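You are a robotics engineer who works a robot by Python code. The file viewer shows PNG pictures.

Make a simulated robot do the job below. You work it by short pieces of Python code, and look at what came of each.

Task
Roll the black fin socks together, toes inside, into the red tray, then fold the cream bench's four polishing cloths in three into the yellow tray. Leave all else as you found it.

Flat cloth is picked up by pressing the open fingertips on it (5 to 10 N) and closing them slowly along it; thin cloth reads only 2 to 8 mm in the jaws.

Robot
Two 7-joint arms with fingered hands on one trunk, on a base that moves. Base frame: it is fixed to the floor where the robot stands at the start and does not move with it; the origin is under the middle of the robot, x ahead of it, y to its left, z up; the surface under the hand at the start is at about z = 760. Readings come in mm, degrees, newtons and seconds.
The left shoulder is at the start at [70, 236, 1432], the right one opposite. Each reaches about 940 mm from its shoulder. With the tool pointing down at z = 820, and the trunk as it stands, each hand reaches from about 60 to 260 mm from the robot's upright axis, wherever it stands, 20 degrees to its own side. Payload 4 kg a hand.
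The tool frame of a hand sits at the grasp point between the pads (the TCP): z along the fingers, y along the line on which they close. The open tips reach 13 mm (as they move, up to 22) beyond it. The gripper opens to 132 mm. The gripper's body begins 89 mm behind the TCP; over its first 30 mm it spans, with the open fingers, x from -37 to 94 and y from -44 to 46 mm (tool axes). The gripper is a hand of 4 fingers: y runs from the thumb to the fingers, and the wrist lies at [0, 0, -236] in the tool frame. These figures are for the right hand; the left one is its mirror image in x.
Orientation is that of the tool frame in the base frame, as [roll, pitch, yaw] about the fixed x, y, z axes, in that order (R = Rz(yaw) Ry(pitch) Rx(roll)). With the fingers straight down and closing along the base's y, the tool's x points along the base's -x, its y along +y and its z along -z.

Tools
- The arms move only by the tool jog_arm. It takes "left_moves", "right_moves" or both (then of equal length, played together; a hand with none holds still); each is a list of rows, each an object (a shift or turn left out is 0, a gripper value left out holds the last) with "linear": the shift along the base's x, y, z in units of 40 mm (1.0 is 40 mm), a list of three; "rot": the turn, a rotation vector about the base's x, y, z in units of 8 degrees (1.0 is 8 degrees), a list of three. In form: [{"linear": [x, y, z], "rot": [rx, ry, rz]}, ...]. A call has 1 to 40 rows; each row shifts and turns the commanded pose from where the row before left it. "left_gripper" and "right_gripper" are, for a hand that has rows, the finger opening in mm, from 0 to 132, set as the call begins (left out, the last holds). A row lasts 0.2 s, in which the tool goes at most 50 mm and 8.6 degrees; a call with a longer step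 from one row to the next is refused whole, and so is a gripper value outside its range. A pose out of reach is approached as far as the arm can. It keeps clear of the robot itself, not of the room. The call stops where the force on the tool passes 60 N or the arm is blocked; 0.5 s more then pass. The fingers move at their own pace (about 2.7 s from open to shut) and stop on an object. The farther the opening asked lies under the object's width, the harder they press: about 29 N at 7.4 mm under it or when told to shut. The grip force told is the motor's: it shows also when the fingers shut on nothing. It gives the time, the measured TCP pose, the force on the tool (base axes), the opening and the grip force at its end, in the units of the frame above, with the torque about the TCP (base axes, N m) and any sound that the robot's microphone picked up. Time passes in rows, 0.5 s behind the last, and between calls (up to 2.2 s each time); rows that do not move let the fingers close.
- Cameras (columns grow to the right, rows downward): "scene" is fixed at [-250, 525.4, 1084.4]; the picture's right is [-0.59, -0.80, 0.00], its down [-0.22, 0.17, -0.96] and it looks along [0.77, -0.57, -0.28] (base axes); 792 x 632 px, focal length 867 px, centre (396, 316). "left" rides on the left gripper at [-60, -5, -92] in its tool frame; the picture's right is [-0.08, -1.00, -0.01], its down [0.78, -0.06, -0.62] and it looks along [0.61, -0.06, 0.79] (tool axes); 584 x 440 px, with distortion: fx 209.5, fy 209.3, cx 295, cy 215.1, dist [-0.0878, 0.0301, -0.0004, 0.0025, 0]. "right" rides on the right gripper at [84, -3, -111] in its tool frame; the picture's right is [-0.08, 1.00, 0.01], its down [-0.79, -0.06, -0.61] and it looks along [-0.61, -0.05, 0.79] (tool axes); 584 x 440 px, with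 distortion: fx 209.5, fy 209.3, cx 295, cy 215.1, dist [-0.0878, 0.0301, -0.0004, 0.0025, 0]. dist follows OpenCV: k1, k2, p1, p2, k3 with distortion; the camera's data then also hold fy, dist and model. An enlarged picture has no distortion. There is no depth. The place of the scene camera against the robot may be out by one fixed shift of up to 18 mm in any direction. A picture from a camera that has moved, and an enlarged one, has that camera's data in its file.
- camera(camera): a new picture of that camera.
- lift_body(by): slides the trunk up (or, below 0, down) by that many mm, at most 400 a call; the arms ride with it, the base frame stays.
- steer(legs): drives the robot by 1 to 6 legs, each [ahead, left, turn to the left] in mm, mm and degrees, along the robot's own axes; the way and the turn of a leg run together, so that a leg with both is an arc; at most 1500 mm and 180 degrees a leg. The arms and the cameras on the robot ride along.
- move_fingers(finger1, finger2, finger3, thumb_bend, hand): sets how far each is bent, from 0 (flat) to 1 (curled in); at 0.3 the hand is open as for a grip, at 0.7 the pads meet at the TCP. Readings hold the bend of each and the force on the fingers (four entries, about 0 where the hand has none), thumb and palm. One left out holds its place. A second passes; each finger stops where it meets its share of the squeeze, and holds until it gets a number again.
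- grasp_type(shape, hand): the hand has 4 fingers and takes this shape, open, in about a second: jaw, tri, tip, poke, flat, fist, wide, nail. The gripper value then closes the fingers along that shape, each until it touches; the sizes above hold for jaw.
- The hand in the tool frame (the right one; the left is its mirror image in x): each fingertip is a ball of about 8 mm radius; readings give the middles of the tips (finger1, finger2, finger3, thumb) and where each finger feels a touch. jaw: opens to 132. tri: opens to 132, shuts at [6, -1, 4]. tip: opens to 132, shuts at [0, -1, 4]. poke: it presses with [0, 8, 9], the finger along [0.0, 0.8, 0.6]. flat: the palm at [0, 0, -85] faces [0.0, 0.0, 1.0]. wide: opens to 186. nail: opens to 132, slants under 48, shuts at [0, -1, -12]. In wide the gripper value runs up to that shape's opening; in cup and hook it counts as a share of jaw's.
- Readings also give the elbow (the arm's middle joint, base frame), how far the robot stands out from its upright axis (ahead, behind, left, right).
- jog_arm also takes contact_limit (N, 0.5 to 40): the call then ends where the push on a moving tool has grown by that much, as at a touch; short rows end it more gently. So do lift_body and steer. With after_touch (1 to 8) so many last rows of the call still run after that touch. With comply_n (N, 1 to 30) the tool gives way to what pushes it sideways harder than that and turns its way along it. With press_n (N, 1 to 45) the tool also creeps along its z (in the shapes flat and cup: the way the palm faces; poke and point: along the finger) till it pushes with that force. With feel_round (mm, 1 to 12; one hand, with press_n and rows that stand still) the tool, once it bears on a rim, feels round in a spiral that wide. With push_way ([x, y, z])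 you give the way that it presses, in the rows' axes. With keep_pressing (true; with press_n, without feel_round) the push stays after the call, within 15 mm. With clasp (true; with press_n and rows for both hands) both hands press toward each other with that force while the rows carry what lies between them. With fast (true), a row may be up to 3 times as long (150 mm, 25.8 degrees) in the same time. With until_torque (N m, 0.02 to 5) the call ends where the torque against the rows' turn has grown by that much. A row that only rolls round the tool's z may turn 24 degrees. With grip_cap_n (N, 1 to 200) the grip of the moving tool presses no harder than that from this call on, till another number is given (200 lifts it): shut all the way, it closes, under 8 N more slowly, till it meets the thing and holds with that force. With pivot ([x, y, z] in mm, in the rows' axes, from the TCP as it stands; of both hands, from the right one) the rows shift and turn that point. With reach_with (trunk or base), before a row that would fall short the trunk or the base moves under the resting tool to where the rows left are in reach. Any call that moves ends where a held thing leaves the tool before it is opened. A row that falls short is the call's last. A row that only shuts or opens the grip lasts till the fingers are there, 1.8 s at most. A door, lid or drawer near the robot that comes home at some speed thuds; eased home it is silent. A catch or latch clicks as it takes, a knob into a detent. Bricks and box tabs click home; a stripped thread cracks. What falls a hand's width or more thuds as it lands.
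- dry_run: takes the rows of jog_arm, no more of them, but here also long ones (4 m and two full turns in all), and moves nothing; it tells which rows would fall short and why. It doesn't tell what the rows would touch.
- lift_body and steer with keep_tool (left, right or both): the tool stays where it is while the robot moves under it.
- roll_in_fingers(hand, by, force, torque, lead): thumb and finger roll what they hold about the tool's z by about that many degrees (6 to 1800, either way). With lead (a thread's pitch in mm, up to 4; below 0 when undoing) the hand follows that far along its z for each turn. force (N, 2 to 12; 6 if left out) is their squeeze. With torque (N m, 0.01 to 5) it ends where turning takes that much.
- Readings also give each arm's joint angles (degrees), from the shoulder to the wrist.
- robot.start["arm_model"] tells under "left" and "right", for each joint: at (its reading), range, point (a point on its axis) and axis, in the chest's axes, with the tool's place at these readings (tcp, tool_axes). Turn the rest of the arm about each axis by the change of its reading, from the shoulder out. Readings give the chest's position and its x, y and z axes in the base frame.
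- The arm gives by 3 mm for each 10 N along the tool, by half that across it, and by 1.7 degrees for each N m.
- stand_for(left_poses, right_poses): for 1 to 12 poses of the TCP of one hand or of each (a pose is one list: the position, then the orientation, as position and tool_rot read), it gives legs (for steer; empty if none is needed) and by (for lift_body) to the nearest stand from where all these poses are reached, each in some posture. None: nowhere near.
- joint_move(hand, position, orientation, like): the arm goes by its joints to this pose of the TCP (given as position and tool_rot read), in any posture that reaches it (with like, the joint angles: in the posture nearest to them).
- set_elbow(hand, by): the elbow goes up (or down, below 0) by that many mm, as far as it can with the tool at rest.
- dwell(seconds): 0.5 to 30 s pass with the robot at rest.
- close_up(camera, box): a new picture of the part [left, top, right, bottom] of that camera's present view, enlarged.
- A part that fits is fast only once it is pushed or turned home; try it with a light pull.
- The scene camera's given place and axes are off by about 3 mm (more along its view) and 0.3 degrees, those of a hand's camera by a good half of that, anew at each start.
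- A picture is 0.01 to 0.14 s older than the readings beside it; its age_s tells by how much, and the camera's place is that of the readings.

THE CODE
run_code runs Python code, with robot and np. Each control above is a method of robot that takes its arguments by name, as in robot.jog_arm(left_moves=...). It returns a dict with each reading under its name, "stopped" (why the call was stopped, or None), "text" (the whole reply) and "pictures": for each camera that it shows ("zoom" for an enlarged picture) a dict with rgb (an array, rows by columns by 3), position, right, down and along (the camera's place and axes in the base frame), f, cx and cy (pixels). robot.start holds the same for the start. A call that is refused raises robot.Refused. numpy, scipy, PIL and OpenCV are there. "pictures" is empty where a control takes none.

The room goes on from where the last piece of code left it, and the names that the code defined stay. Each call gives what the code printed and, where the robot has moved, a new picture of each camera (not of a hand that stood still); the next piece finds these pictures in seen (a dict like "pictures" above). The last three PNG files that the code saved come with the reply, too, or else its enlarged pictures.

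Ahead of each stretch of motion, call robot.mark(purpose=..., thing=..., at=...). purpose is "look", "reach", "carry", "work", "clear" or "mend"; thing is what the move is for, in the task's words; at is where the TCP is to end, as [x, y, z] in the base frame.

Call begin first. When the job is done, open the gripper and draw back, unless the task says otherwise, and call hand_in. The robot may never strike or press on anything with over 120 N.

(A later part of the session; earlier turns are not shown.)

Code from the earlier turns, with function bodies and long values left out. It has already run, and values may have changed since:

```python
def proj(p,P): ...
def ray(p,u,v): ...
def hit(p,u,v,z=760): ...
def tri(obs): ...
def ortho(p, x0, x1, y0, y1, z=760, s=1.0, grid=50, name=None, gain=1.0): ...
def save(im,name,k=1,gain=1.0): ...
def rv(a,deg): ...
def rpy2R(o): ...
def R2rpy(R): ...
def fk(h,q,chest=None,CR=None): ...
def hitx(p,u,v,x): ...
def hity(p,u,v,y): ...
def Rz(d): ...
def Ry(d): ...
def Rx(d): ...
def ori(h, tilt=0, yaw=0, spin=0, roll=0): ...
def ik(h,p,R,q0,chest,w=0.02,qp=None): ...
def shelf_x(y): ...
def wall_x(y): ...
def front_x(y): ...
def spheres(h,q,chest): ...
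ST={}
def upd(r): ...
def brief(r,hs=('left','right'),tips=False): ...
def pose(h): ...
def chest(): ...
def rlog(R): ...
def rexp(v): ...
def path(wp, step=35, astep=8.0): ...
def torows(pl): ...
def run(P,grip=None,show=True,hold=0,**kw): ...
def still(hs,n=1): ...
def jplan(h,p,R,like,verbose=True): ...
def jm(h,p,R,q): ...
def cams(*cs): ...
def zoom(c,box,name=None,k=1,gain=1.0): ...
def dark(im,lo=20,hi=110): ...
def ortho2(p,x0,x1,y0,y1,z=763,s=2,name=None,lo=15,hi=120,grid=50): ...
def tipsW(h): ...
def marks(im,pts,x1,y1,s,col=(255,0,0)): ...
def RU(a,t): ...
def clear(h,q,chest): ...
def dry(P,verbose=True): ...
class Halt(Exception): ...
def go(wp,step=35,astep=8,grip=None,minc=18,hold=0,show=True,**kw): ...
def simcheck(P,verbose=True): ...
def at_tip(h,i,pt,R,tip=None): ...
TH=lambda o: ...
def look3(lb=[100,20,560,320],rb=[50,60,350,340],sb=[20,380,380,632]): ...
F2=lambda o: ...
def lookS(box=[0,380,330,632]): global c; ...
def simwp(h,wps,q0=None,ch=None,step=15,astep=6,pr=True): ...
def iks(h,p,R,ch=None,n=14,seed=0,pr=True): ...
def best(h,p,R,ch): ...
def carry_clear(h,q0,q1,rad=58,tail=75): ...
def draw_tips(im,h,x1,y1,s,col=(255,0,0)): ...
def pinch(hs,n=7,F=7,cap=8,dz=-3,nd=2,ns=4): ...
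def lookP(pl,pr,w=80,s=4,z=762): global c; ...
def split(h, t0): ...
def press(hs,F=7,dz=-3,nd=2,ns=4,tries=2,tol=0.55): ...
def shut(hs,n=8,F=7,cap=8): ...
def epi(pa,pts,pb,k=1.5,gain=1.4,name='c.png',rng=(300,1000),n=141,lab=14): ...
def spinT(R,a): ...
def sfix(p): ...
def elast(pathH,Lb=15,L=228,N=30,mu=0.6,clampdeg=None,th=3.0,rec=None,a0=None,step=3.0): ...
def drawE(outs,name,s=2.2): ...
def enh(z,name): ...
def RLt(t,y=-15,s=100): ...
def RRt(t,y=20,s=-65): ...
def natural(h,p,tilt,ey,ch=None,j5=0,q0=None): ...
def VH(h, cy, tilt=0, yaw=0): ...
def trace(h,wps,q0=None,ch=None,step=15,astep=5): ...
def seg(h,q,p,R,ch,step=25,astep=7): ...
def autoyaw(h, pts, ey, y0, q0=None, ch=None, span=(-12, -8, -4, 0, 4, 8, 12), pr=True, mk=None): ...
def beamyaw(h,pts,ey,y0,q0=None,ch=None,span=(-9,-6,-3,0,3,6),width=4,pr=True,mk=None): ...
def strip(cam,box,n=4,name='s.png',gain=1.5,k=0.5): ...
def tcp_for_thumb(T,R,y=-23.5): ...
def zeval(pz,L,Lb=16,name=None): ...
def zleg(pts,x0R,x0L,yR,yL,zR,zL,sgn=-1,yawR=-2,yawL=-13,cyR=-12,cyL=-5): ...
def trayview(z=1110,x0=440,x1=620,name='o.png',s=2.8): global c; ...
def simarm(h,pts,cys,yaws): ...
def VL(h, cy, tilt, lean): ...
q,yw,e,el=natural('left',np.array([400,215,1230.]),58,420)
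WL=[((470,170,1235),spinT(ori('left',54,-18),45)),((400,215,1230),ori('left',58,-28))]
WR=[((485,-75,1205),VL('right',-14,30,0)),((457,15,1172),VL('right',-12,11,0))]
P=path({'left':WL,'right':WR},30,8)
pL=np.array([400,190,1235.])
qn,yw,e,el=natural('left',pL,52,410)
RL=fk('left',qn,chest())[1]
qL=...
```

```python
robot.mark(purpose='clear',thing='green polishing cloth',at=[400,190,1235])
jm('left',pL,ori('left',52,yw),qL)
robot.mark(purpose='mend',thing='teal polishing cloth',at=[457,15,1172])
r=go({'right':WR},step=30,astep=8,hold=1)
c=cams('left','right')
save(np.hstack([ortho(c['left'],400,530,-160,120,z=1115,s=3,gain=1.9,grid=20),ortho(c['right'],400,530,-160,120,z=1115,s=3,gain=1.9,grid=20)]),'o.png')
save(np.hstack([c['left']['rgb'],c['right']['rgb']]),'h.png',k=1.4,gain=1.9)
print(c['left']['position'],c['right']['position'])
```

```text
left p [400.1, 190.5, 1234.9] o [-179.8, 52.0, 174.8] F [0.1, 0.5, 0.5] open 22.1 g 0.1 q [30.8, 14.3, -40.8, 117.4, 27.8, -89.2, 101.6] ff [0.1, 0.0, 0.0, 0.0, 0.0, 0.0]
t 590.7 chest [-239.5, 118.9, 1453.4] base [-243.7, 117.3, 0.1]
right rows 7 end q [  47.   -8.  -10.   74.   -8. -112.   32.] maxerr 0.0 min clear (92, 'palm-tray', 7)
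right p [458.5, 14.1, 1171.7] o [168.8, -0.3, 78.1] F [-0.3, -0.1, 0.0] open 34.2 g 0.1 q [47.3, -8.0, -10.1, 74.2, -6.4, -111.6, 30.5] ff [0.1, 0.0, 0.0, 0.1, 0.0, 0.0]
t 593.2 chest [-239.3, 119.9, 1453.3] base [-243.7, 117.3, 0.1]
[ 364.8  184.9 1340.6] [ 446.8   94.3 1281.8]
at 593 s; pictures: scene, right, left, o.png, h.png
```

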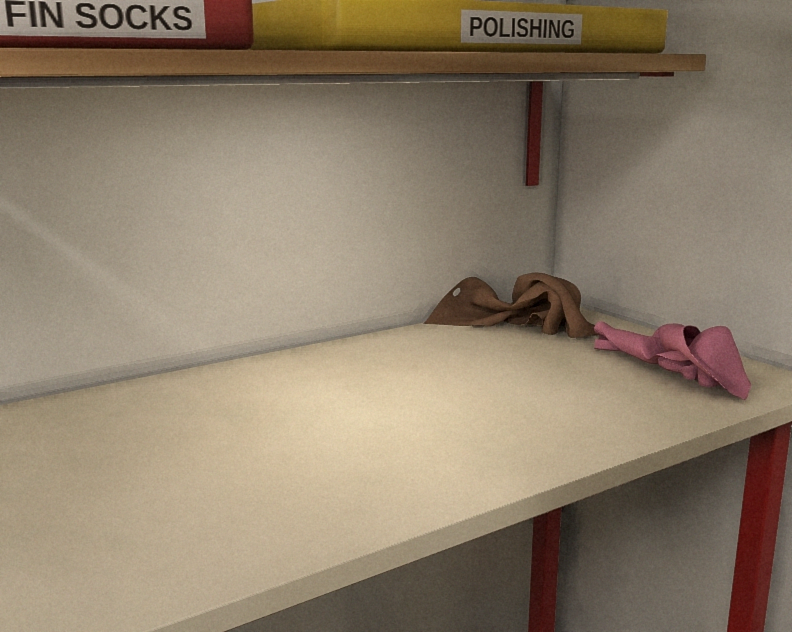

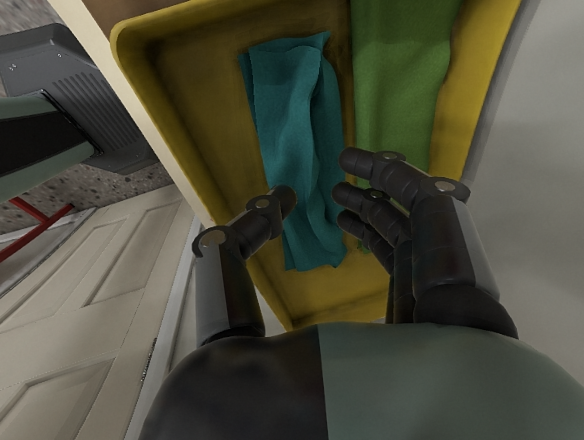

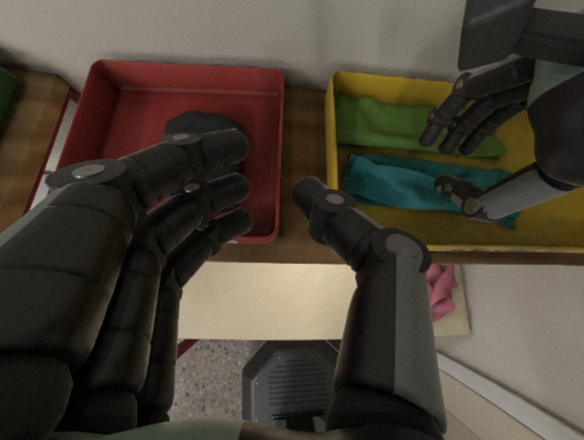

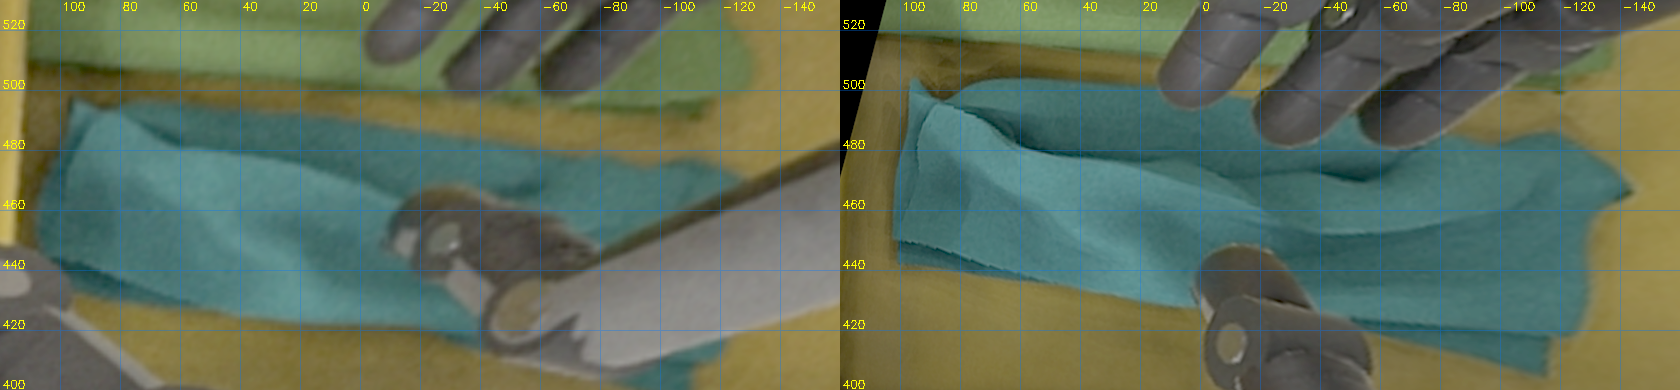

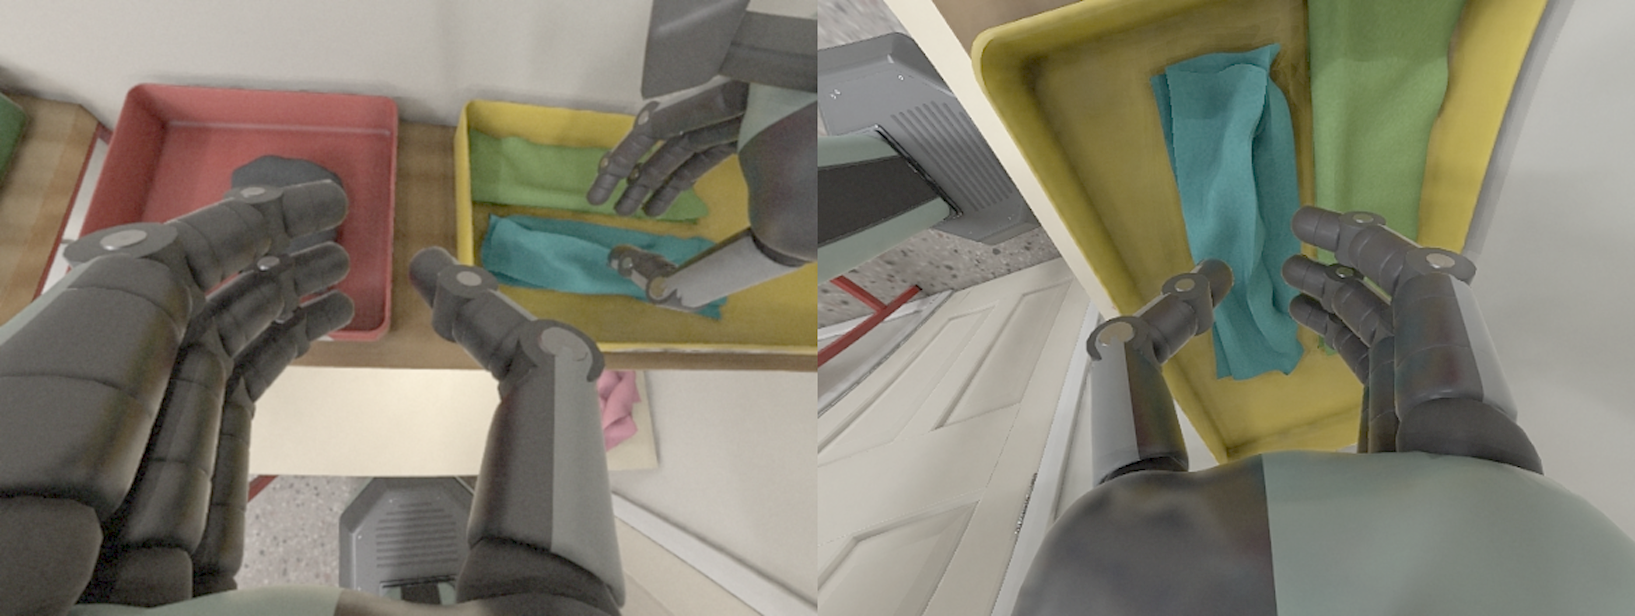

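```python
R1=VL('right',-6,22,0); th=np.array(ST['right_fingertips'][3])
T=lambda p,R=R1: (np.array(p,float)-R@th,R)
W=[T((435,-42,1146)),T((437,-48,1118)),T((465,-50,1119)),T((490,-52,1122))]
print([np.round(w[0]) for w in W], np.round([W[-1][0]+R1@np.array(f) for f in ST['right_fingertips']]))
robot.mark(purpose='mend',thing='teal polishing cloth',at=[float(v) for v in W[-1][0].round()])
r=go({'right':W},step=[25,12,8,8],astep=6,hold=1)
def tealview(z=1115):
    global c
    c=cams('left','right')
    save(np.hstack([ortho(c['left'],400,530,-160,120,z=z,s=3,gain=1.9,grid=20),ortho(c['right'],400,530,-160,120,z=z,s=3,gain=1.9,grid=20)]),'o.png')
    save(np.hstack([c['left']['rgb'],c['right']['rgb']]),'h.png',k=1.4,gain=1.9)
tealview()
```

```text
[array([ 452.,  -44., 1156.]), array([ 454.,  -50., 1128.]), array([ 482.,  -52., 1129.]), array([ 507.,  -54., 1132.])] [[ 534.  -34. 1135.]
 [ 528.  -56. 1135.]
 [ 529.  -80. 1136.]
 [ 490.  -52. 1122.]]
right rows 14 end q [ 43.  -1.  -7.  74. -11. -95.  24.] maxerr 0.0 min clear (42, 'palm-tray', 6)
right p [505.3, -53.4, 1132.3] o [158.1, -0.1, 83.8] F [0.2, 0.0, 0.1] open 34.2 g 0.1 q [43.0, -1.5, -7.2, 74.2, -10.2, -95.6, 23.1] ff [0.1, 0.0, 0.1, 0.0, 0.1, 0.1]
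t 597.0 chest [-239.4, 119.4, 1453.3] base [-243.7, 117.3, 0.1]
at 597 s; pictures: scene, right, o.png, h.png
```

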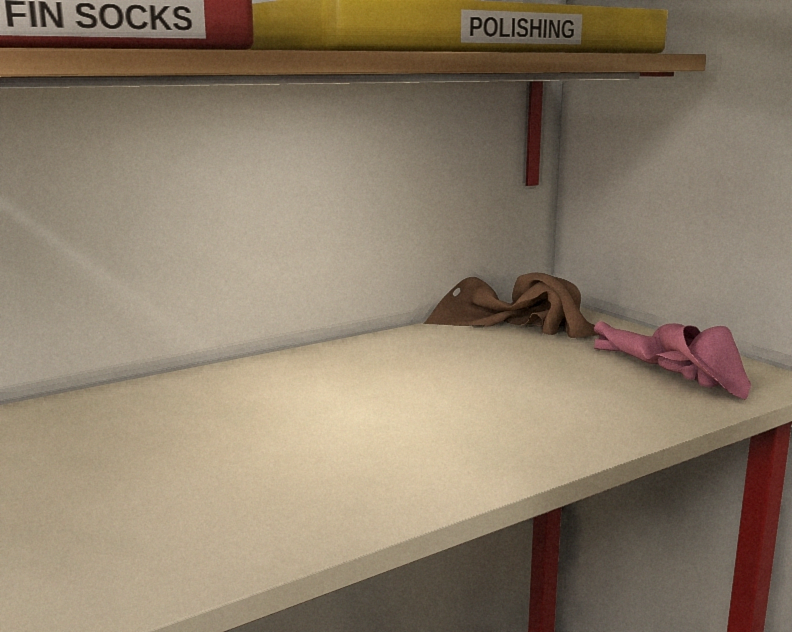

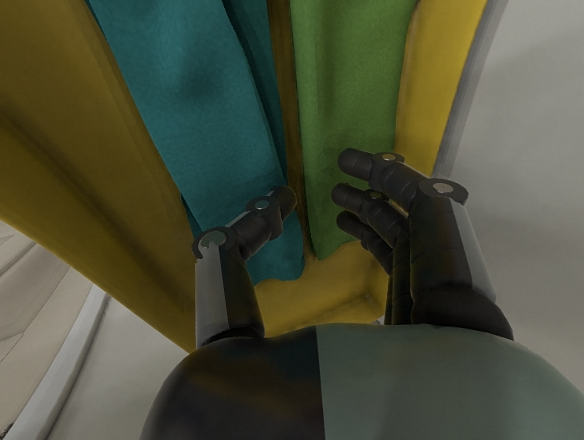

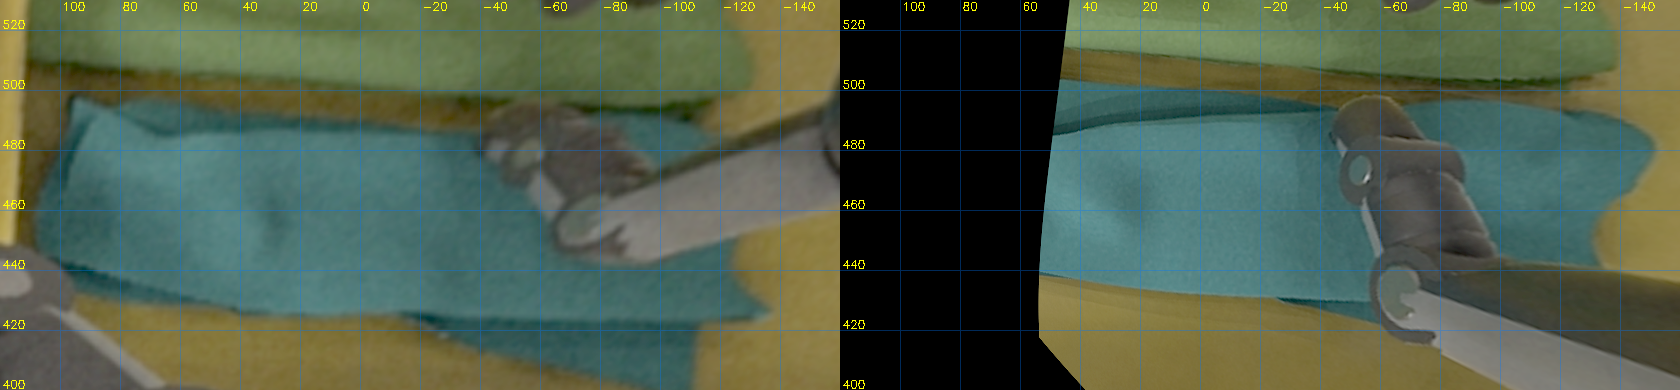

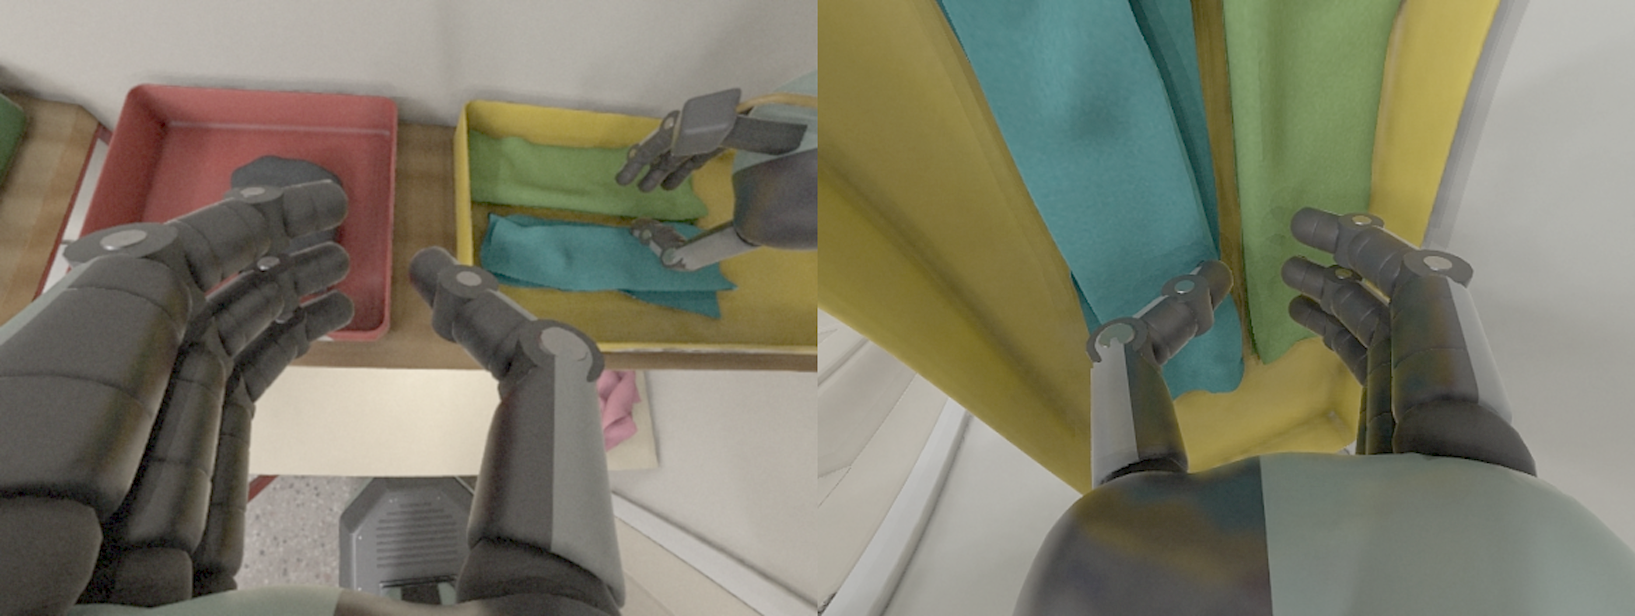

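```python
p,R=pose('right')
robot.mark(purpose='clear',thing='teal polishing cloth',at=[440,-70,1215])
r=go({'right':[(p+[0,0,22],R),((440,-70,1215),VH('right',-10,40,0))]},step=[11,30],astep=7,hold=1)
tealview(1112)
z1=zoom('scene',[570,290,780,420],'s.png',k=1.5,gain=1.3)
```

```text
right rows 6 end q [ 28.  -0.  -5. 108. -10. -96.  25.] maxerr 0.0 min clear (57, 'palm-tray', 1)
right p [440.1, -69.9, 1215.0] o [140.4, -5.8, 82.5] F [0.0, 0.5, 0.2] open 34.2 g 0.1 q [28.3, -0.7, -3.7, 108.2, -15.2, -96.6, 28.0] ff [0.1, 0.1, 0.1, 0.0, 0.0, 0.0]
t 599.0 chest [-239.4, 119.0, 1453.2] base [-243.7, 117.3, 0.1]
at 599 s; pictures: scene, right, o.png, h.png, s.png
```

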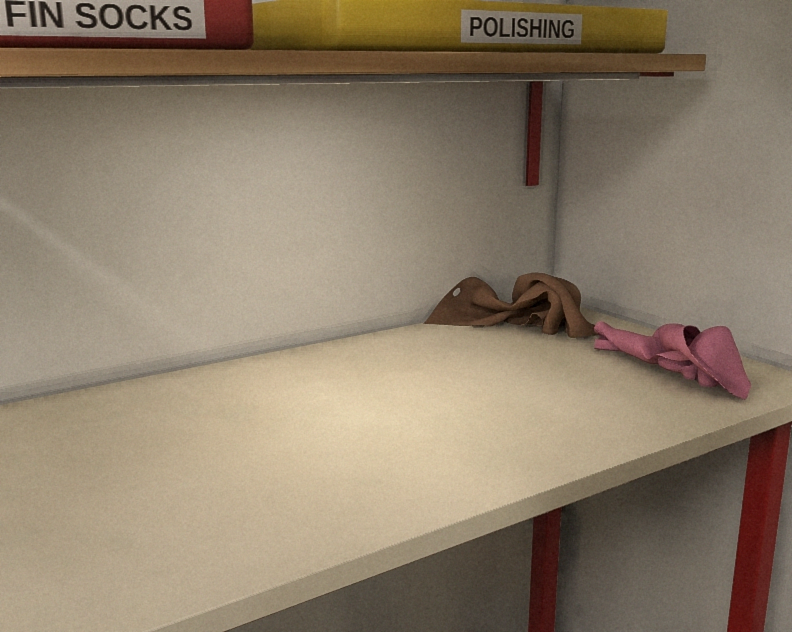

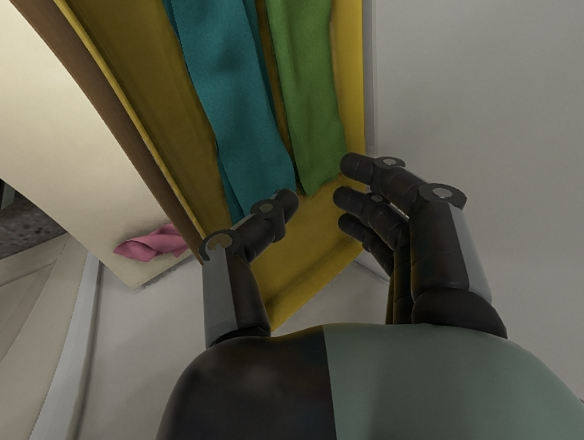

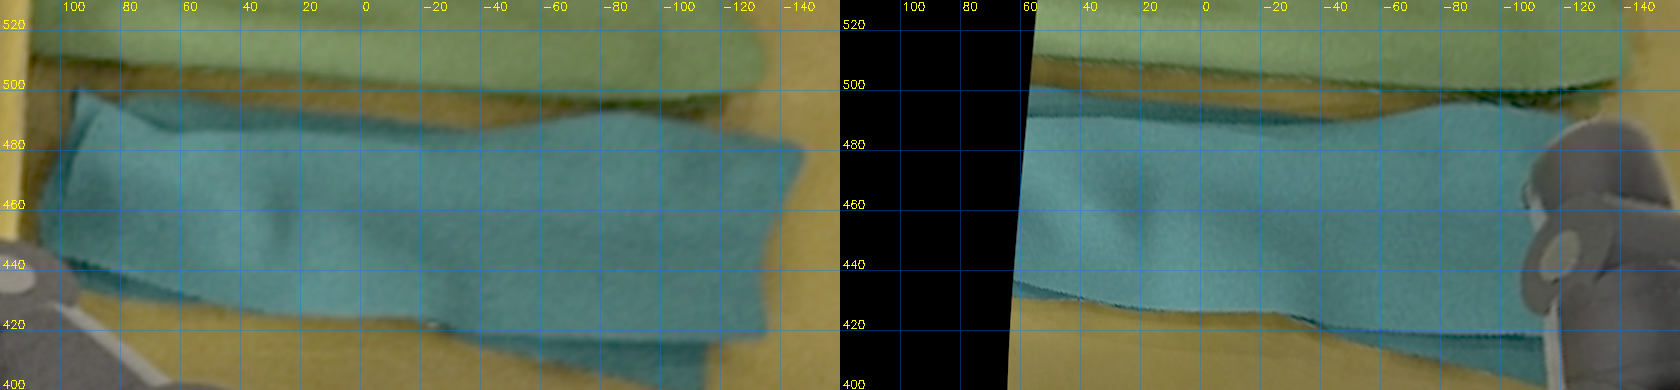

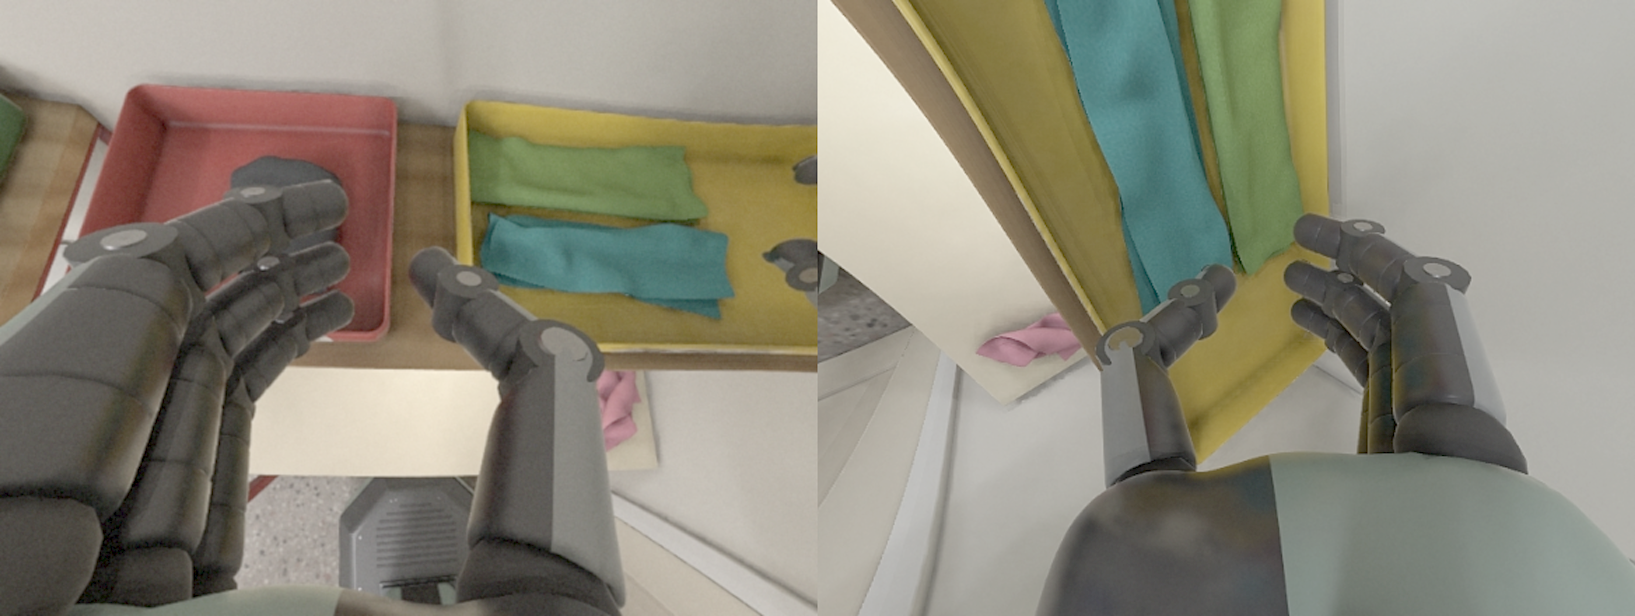

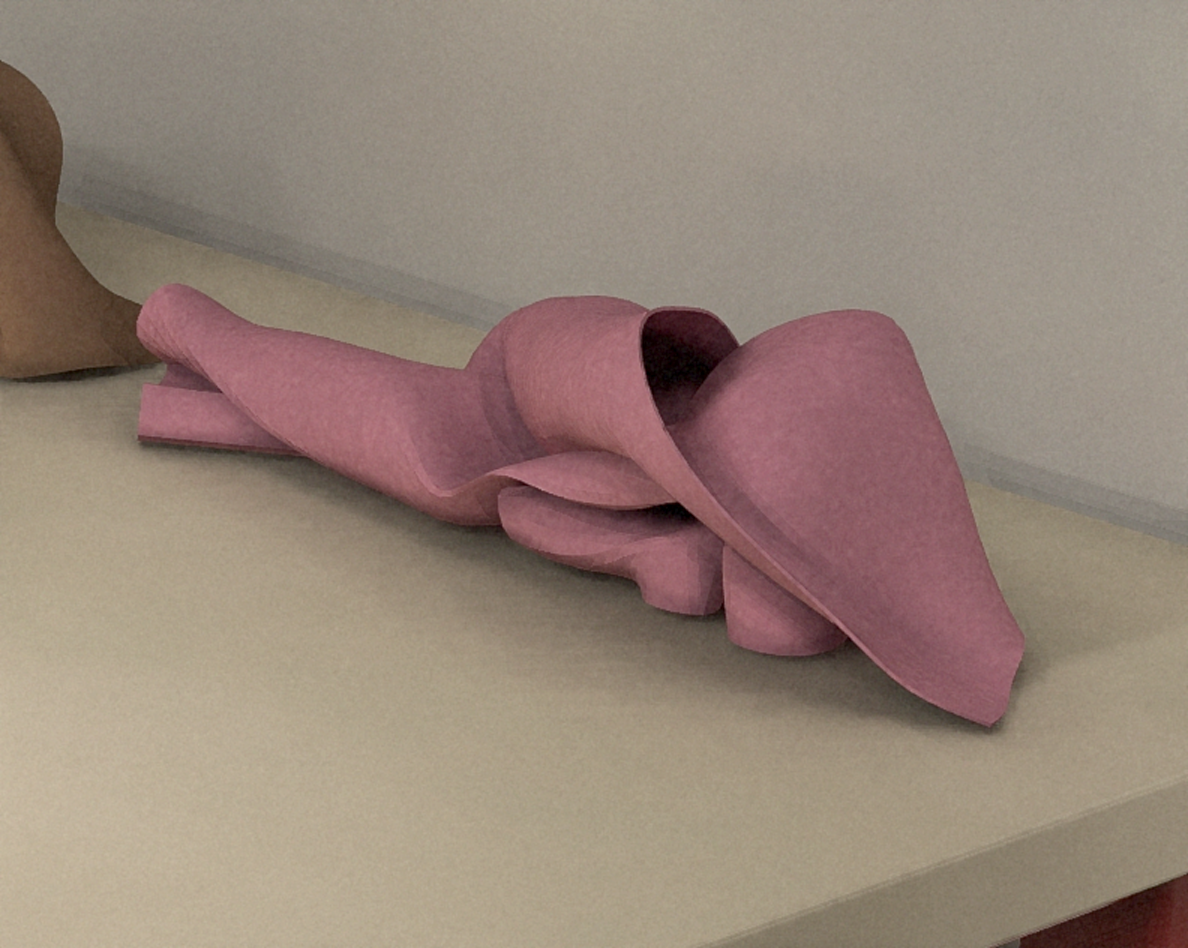

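```python
zs=sfix(z1)
for n,(u,v) in dict(corner=(990,725),kink=(1023,640),e1=(905,685),farlow=(140,440)).items(): print(n,hit(zs,u/1.5,v/1.5,763).round())
zr=zoom('right',[100,205,210,285],'zr.png',gain=1.6,k=1.5)
zl=zoom('left',[400,250,490,335],'zl.png',gain=1.6,k=1.5)
save(np.hstack([ortho(zr,160,380,-370,-190,z=775,s=3,gain=1.6,grid=20),ortho(zl,160,380,-370,-190,z=775,s=3,gain=1.6,grid=20)]),'o.png')
print(zr['position'],zl['position'])
```

```text
corner [ 195. -233.  763.]
kink [ 215. -276.  763.]
e1 [ 215. -238.  763.]
farlow [ 391. -236.  763.]
[ 371.3   11.  1306.4] [ 365.3  184.2 1340.7]
at 599 s; pictures: zr.png, zl.png, o.png
```

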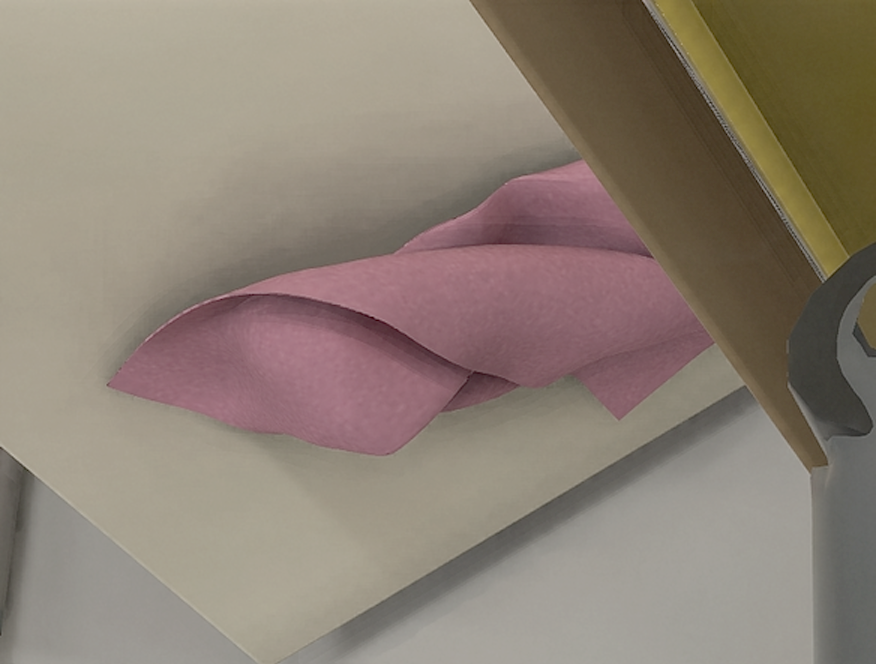

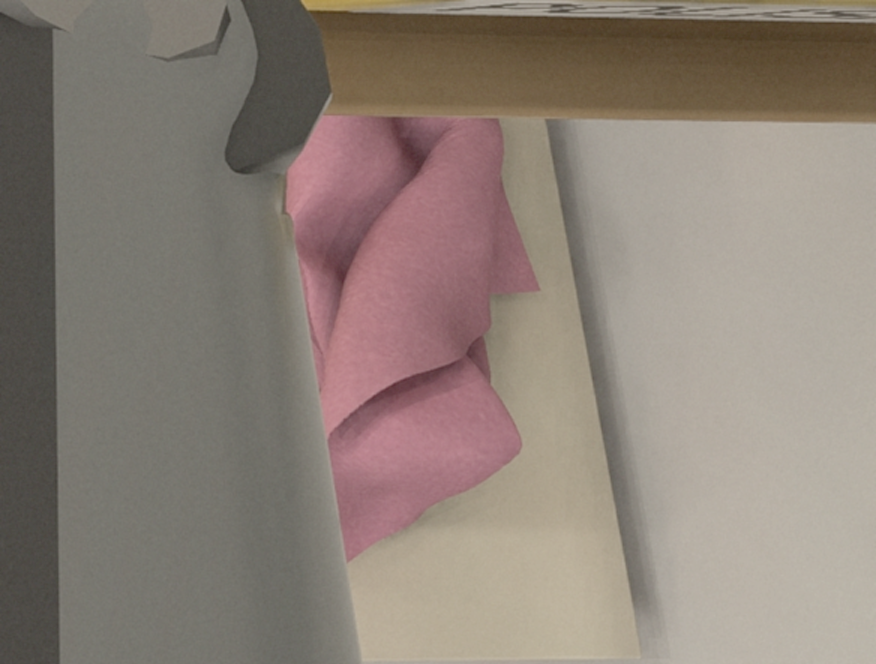

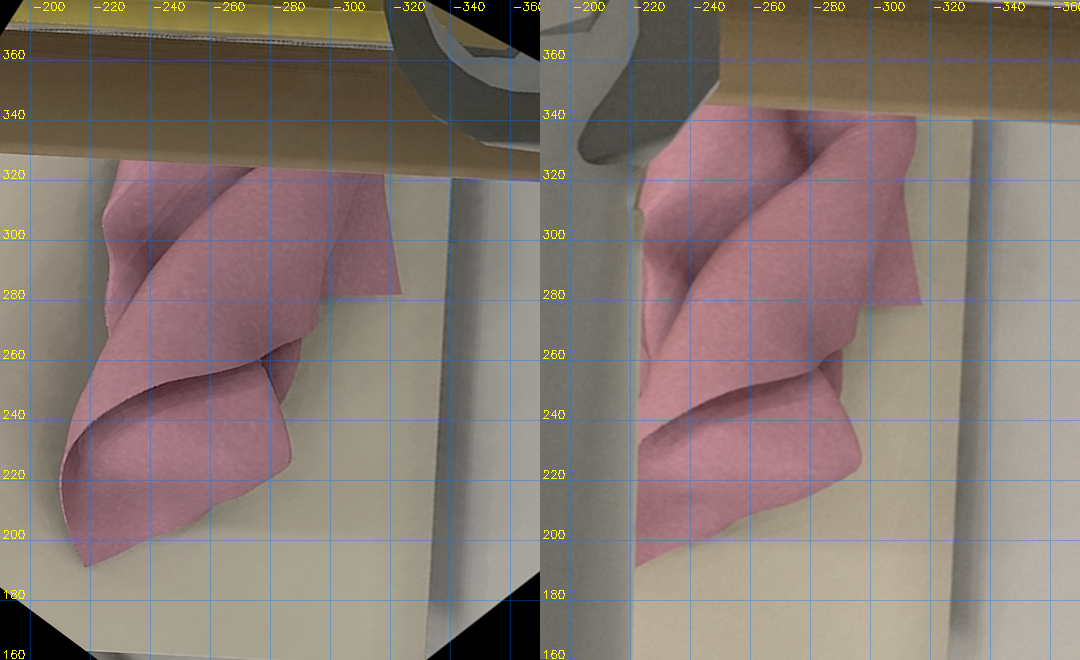

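```python
def curve3(pa,A,pb,B,ka=1.5,kb=1.5,n=200):
    B=np.array(B,float); s=np.r_[0,np.cumsum(np.linalg.norm(np.diff(B,axis=0),axis=1))]; t=np.linspace(0,s[-1],n)
    Bd=np.c_[np.interp(t,s,B[:,0]),np.interp(t,s,B[:,1])]; out=[]
    for u,v in A:
        best=min(((tri([(pa,u/ka,v/ka),(pb,b[0]/kb,b[1]/kb)])) for b in Bd),key=lambda x:x[1][0]); out.append(best[0]); print(best[0].round(),round(best[1][0],1))
    return np.array(out)
print(tri([(zs,990/1.5,725/1.5),(zr,108/1.5,385/1.5)]))
print('left edge');E1=curve3(zs,[(940,703),(905,683),(860,648),(820,608),(770,565),(720,520),(680,470)],zr,[(108,385),(130,357),(150,335),(180,312),(220,297),(260,294),(320,300),(380,320),(430,350),(470,372)])
print('right edge');E2=curve3(zs,[(1005,712),(1020,665),(1023,640),(1000,590),(975,520),(950,450),(925,390),(905,335)],zr,[(108,385),(150,400),(200,412),(250,432),(290,435),(330,448),(385,455)])
```

```text
(array([ 188.6, -222.1,  767.3]), [0.2617025883085625, 0.261702588308584])
left edge
[ 196. -218.  770.] 0.0
[ 201. -215.  773.] 0.0
[ 252. -283.  749.] 0.0
[ 252. -268.  760.] 0.0
[ 253. -251.  772.] 0.0
[ 251. -230.  786.] 0.0
[ 242. -205.  803.] 0.3
right edge
[ 192. -233.  766.] 0.0
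[ 201. -252.  768.] 0.0
[ 205. -258.  770.] 0.0
[ 212. -260.  777.] 0.0
[ 218. -260.  789.] 0.0
[ 224. -259.  801.] 0.0
[ 230. -258.  811.] 0.0
[ 237. -262.  819.] 0.1
at 599 s; pictures: none, as the robot has not moved
```

```python
ch=chest()
for ey in (-150,-190,-230):
    q,yw,e,el=natural('right',np.array([205,-215,782.]),50,ey); print('R',q.round(),round(yw),round(e,1),el.round())
for p in ((230,130,900),(230,60,880),(250,160,1000),(280,170,1150)):
  for ey in (380,450):
    q,yw,e,el=natural('left',np.array(p,float),66,ey); print('L',p,q.round(),round(yw),round(e,1),el.round())
RP=spinT(ori('right',50,-15),-45); print(RP.round(2))
def SP(h,s,t,y): return spinT(ori(h,t,y),s)
W=beamyaw('right',[((310,-95,1195),-80,48),((270,-120,1080),-70,52),((235,-160,900),-55,52),((200,-190,810),-45,50)],-180,0,span=(-9,-6,-3,0,3),mk=SP)
```

```text
R [-23.   5.   5.  86.   0. -13.  -0.] -9 0.0 [-278. -150. 1123.]
R [-24.  12.  -0.  85.  -0. -12.  -0.] -4 0.0 [-278. -190. 1130.]
R [-23.  20.  -6.  85.   0. -11.   0.] 0 0.0 [-271. -230. 1139.]
L (230, 130, 900) [-20.   6. -25.  96.   0.  -9.   0.] -27 0.0 [-265.  380. 1119.]
L (230, 130, 900) [-13.  19. -35.  96.   0.  -9.  -0.] -35 0.0 [-221.  450. 1122.]
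L (230, 60, 880) [-12.   7. -34.  87.   0.  -7.  -0.] -36 0.0 [-218.  380. 1109.]
L (230, 60, 880) [ -1.  20. -49.  87.  -0.  -6.   0.] -45 0.0 [-153.  450. 1119.]
L (250, 160, 1000) [-23.   6. -21. 115.   0. -25.  -0.] -23 0.0 [-281.  380. 1124.]
L (250, 160, 1000) [-18.  18. -27. 114.   0. -24.  -0.] -29 0.0 [-246.  450. 1127.]
L (280, 170, 1150) [-14.   6. -22. 133.   0. -51.  -0.] -22 0.0 [-228.  380. 1110.]
L (280, 170, 1150) [ -9.  18. -27. 133.   0. -51.  -0.] -24 0.0 [-194.  450. 1119.]
[[ 0.6  0.3  0.7]
 [ 0.6 -0.8 -0.2]
 [ 0.5  0.5 -0.6]]
right [ 310.  -95. 1195.] 48 0 [  2.  -0.   0. 136. -16. -90.  26.] 0.0 -114 -112 -114 (146, 'palm-tray')
right [ 270. -120. 1080.] 52 0 [-19.  14.  -5. 133.   2. -61.  33.] 0.0 -196 -128 -196 (74, 'fore-rwall')
right [ 235. -160.  900.] 52 0 [-27.  10.  -0. 108.  -2. -29.  46.] 0.0 -193 -179 -179 (91, 'fore-rwall')
right [ 200. -190.  810.] 50 0 [-27.   9.   4.  93.  -6. -16.  55.] 0.0 -177 -174 -174 (76, 'fore-rwall')
at 599 s; pictures: none, as the robot has not moved
```

```python
RP=SP('right',-45,60,-13)
WR=[((315,-95,1195),SP('right',-80,50,0)),((270,-120,1080),SP('right',-70,56,-4)),((235,-155,900),SP('right',-55,60,-9)),((198,-196,815),RP)]
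for t in trace('right',WR): print(t)
WL=beamyaw('left',[((320,190,1210),0,58),((280,185,1100),0,62),((250,175,1000),0,64),((240,170,950),0,66)],370,-5,span=(-12,-9,-6,-3,0),mk=SP)
P=path({'left':WL,'right':WR},42,8); print(simcheck(P),dry(P))
```

```text
(array([  2.,   2.,  -1., 136., -16., -87.,  28.]), np.float64(0.0), -127, -112, -127)
(array([ -9.,  40., -35., 131.,  38., -58.,  38.]), np.float64(0.1), -331, -149, -328)
(array([-18.,  32., -37., 103.,  40., -25.,  63.]), np.float64(0.0), -326, -287, -287)
(array([-19.,  27., -35.,  86.,  39., -12.,  80.]), np.float64(0.0), -284, -260, -260)
left [ 320.  190. 1210.] 58 -17 [  5.   7. -27. 133.  18. -77.  85.] 0.1 381 428 381 (109, 'fore-scenecam')
left [ 280.  185. 1100.] 62 -23 [-17.   5. -15. 128.  -9. -49.  94.] 0.0 352 374 374 (64, 'fore-scenecam')
left [ 250.  175. 1000.] 64 -23 [-24.   5. -17. 116.  -4. -28.  87.] 0.0 374 374 374 (70, 'fore-scenecam')
left [240. 170. 950.] 66 -23 [-25.   5. -18. 107.  -3. -16.  86.] 0.0 372 374 372 (73, 'fore-scenecam')
left rows 15 end q [-24.   6. -19. 107.  -2. -16.  87.] maxerr 0.1 min clear (56, 'fore-scenecam', 7)
right rows 15 end q [-25.  18. -19.  87.  28.  -7.  69.] maxerr 0.1 min clear (-2, 'fore-rwall', 6)
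-2 True
at 599 s; pictures: scene
```

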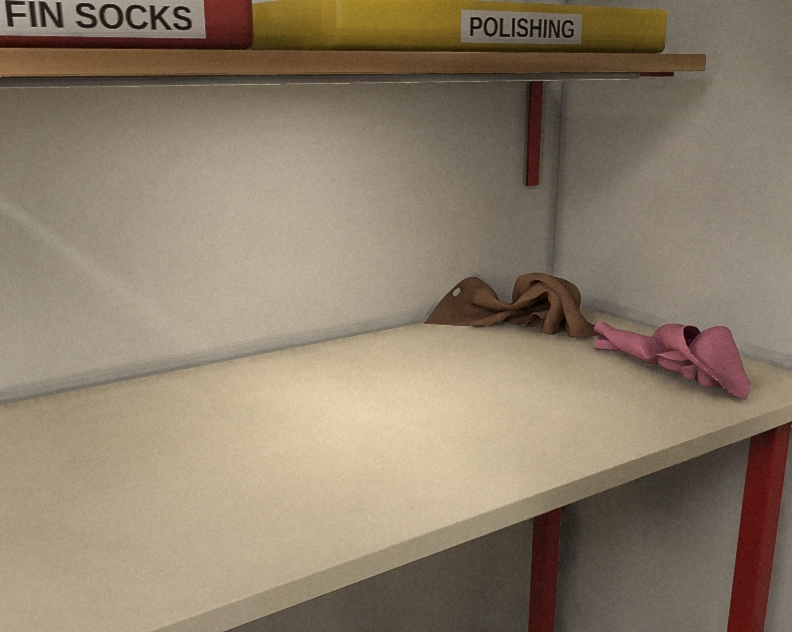

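```python
for y1,y2,y3 in ((0,0,-2),(2,3,-2),(2,2,-5),(3,4,0)):
    WR=[((315,-90,1195),SP('right',-82,48,y1)),((275,-105,1080),SP('right',-76,52,y2)),((235,-150,900),SP('right',-60,56,y3)),((198,-196,815),RP)]
    print((y1,y2,y3),[(t[2],t[4]) for t in trace('right',WR)],trace('right',WR)[-1][0], [(t[2],t[4]) for t in trace('right',WR,step=42,astep=8)])
```

```text
(0, 0, -2) [(-121, -121), (-287, -287), (-287, -262), (-254, -202)] [-25.  16. -17.  88.  26.  -6.  67.] [(-121, -121), (-252, -252), (-251, -230), (-212, -174)]
(2, 3, -2) [(-110, -91), (-149, -149), (-148, -122), (-116, -85)] [-26.  -6.  11.  89.   1.  -2.  45.] [(-109, -91), (-134, -134), (-128, -109), (-96, -75)]
(2, 2, -5) [(-110, -91), (-184, -184), (-182, -148), (-144, -117)] [-27.  -0.   4.  89.   8.  -2.  51.] [(-109, -91), (-161, -161), (-154, -127), (-117, -100)]
(3, 4, 0) [(-109, -75), (-92, -91), (-90, -75), (-70, -70)] [-26.  -9.  15.  89.  -3.  -2.  42.] [(-107, -76), (-88, -86), (-81, -70), (-70, -70)]
at 599 s; pictures: none, as the robot has not moved
```

```python
WR=[((315,-90,1195),SP('right',-82,48,2)),((275,-105,1080),SP('right',-76,52,2))]
robot.mark(purpose='reach',thing='pink polishing cloth',at=[198,-196,815])
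r=go({'left':WL[:2],'right':WR},step=42,astep=8)
print(fk('right',ST['right_joint angles'],chest())[2][3].round())
WR2=[((235,-150,900),SP('right',-60,56,-5)),((198,-196,815),RP)]
print(trace('right',WR2))
el=[t[2] for t in trace('right',WR2)]
if min(el)>-240:
    r=go({'left':WL[2:],'right':WR2},step=[42,30],astep=8,hold=1)
    c=cams('left','right')
    save(ortho(c['right'],160,280,-290,-170,z=770,s=6,gain=1.4,grid=20),'o.png')
    z1=zoom('scene',[660,300,790,420],'s.png',k=1.2,gain=1.3)
```

```text
left rows 7 end q [-16.   6. -16. 128.  -8. -49.  95.] maxerr 0.1 min clear (56, 'fore-scenecam', 7)
right rows 7 end q [-19.   8.  -4. 132.  -1. -61.  22.] maxerr 0.0 min clear (108, 'palm-tray', 1)
left p [279.3, 185.1, 1100.3] o [-179.9, 62.0, 156.9] F [0.1, 0.4, -0.2] open 22.1 g 0.1 q [-18.7, -6.6, -8.1, 127.8, -17.2, -49.6, 87.0] ff [0.1, 0.0, 0.0, 0.0, 0.0, 0.0]
right p [275.8, -105.5, 1079.9] o [128.8, -11.5, 83.2] F [-0.2, 0.7, 0.8] open 34.1 g 0.0 q [-17.7, 12.4, -5.6, 131.4, -1.6, -60.6, 28.2] ff [0.0, 0.0, 0.0, 0.0, 0.0, 0.0]
t 600.9 chest [-242.6, 119.3, 1453.7] base [-243.7, 117.4, 0.1]
[-247. -188. 1121.]
[(array([-27.,   6.,  -3., 106.,   7., -23.,  36.]), np.float64(0.0), -186, -151, -151), (array([-27.,   0.,   3.,  88.,   8.,  -2.,  51.]), np.float64(0.0), -146, -120, -120)]
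left rows 9 end q [-27.  -6.  -8. 106. -13. -17.  78.] maxerr 0.0 min clear (128, 'fore-scenecam', 1)
right rows 9 end q [-27.   0.   3.  88.   8.  -2.  51.] maxerr 0.0 min clear (79, 'palm-bench', 9)
left p [240.4, 169.6, 950.0] o [-179.9, 65.9, 157.2] F [-0.2, 0.4, 0.2] open 22.1 g 0.1 q [-26.6, -5.6, -8.5, 106.5, -12.9, -17.4, 78.4] ff [0.0, 0.0, 0.1, 0.0, 0.0, 0.0]
right p [196.7, -195.7, 815.4] o [129.5, -37.4, 50.2] F [0.0, 0.6, 0.7] open 34.1 g 0.1 q [-26.7, 0.3, 2.7, 88.8, 8.6, -3.0, 51.1] ff [0.0, 0.1, 0.0, 0.1, 0.0, 0.1]
t 604.1 chest [-243.5, 118.8, 1453.7] base [-243.7, 117.3, 0.1]
at 604 s; pictures: scene, right, left, o.png, s.png
```

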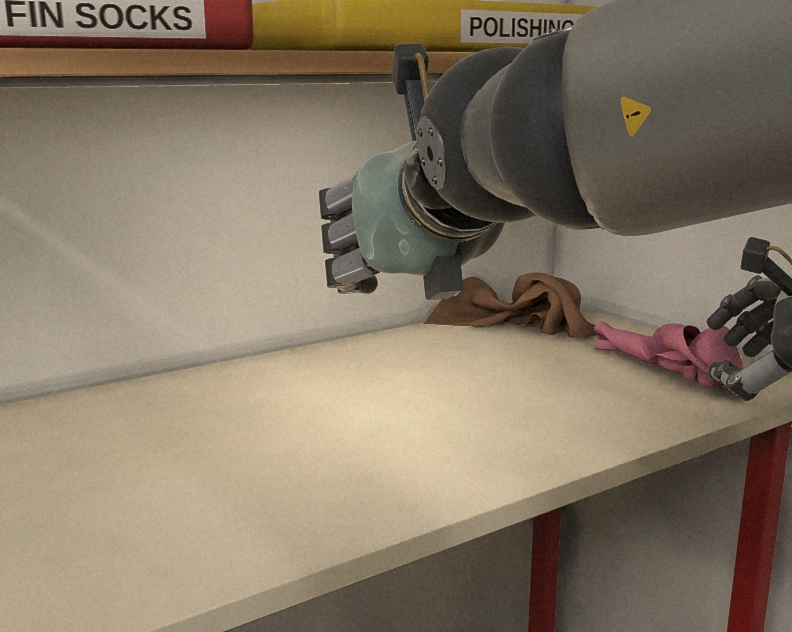

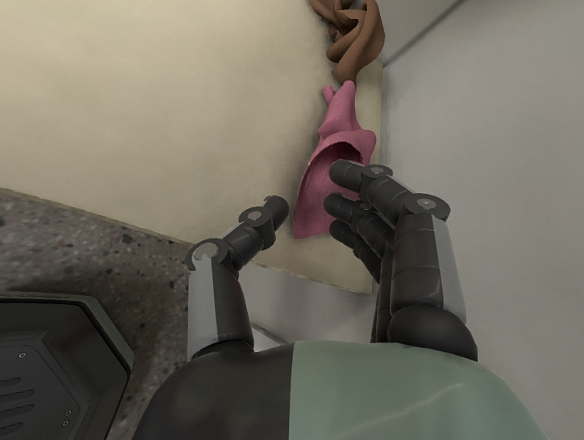

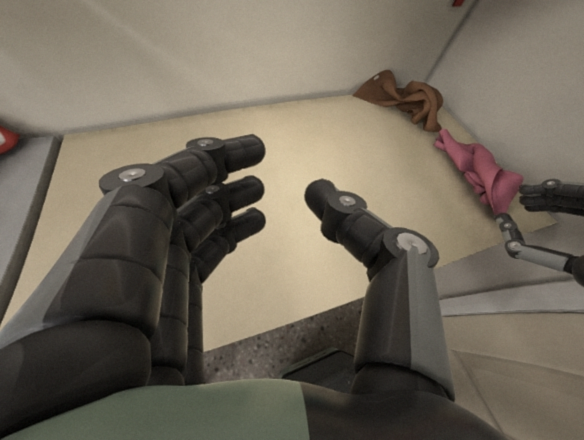

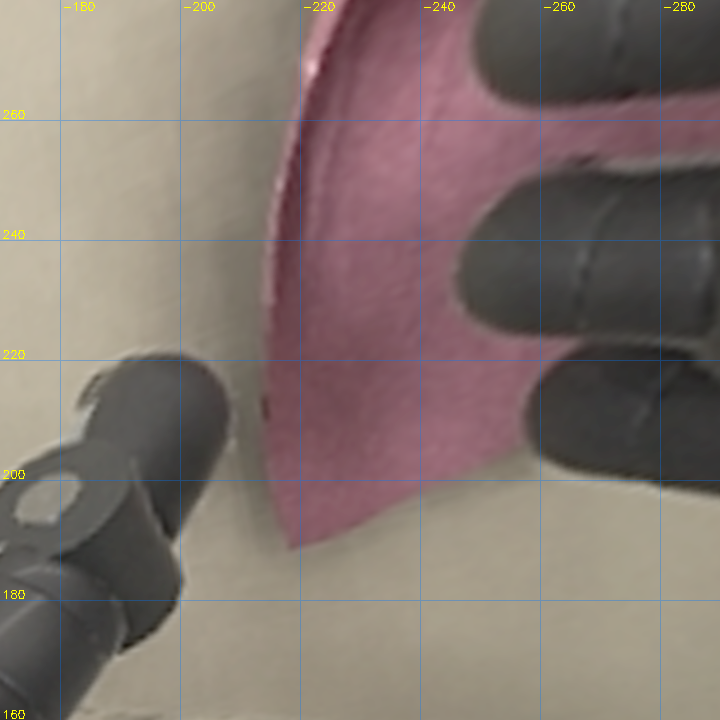

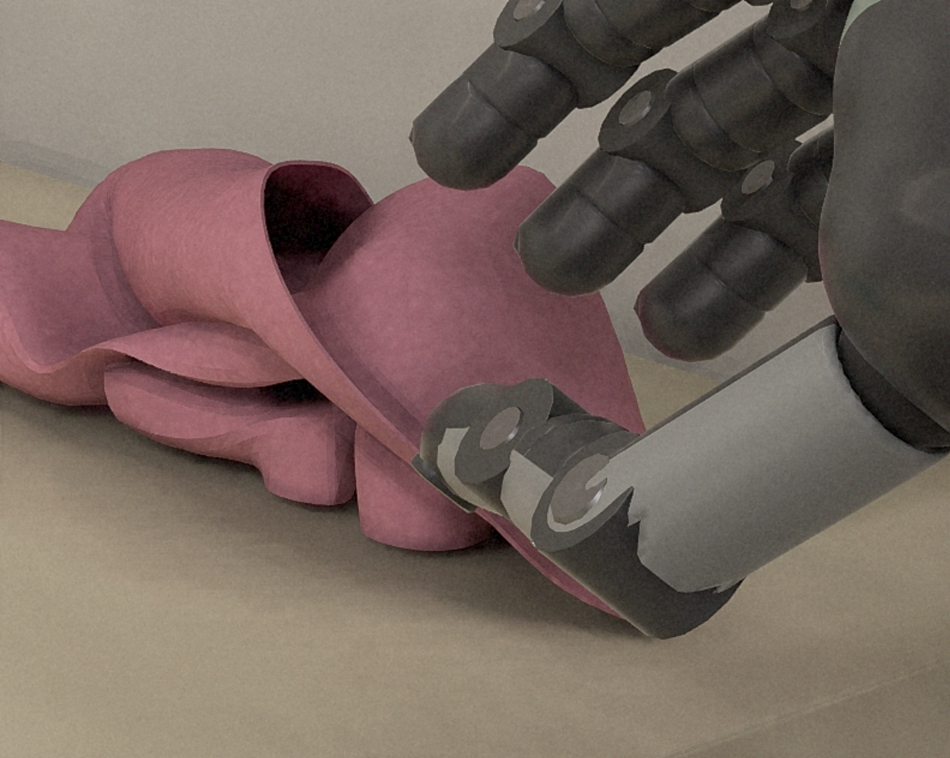

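```python
zh=zoom('right',[255,140,375,250],'zh.png',gain=1.3,k=1.5)
z1s=sfix(z1); p,R=pose('right')
K,e=tri([(c['right'],206,253),(z1s,575/1.2,495/1.2)]); print('knuckle',K.round(),e,(R.T@(K-p)).round())
lo=ray(z1s,660/1.2,638/1.2); s_=(K-z1s['position'])@lo; print('low',(z1s['position']+lo*s_).round())
print(tipsW('right').round())
print(tri([(zs,990/1.5,725/1.5),(c['right'],294,238)]), c['right']['position'])
```

```text
knuckle [ 155. -142.  817.] [0.2601645313070148, 0.26016453130697836] [ 13. -48. -46.]
low [ 141. -143.  800.]
[[ 219. -202.  841.]
 [ 205. -213.  826.]
 [ 194. -229.  813.]
 [ 196. -181.  802.]]
(array([ 188.5, -220.4,  767.9]), [1.071862132755894, 1.0718621327558344]) [ 144.9 -123.1  922.5]
at 604 s; pictures: zh.png
```

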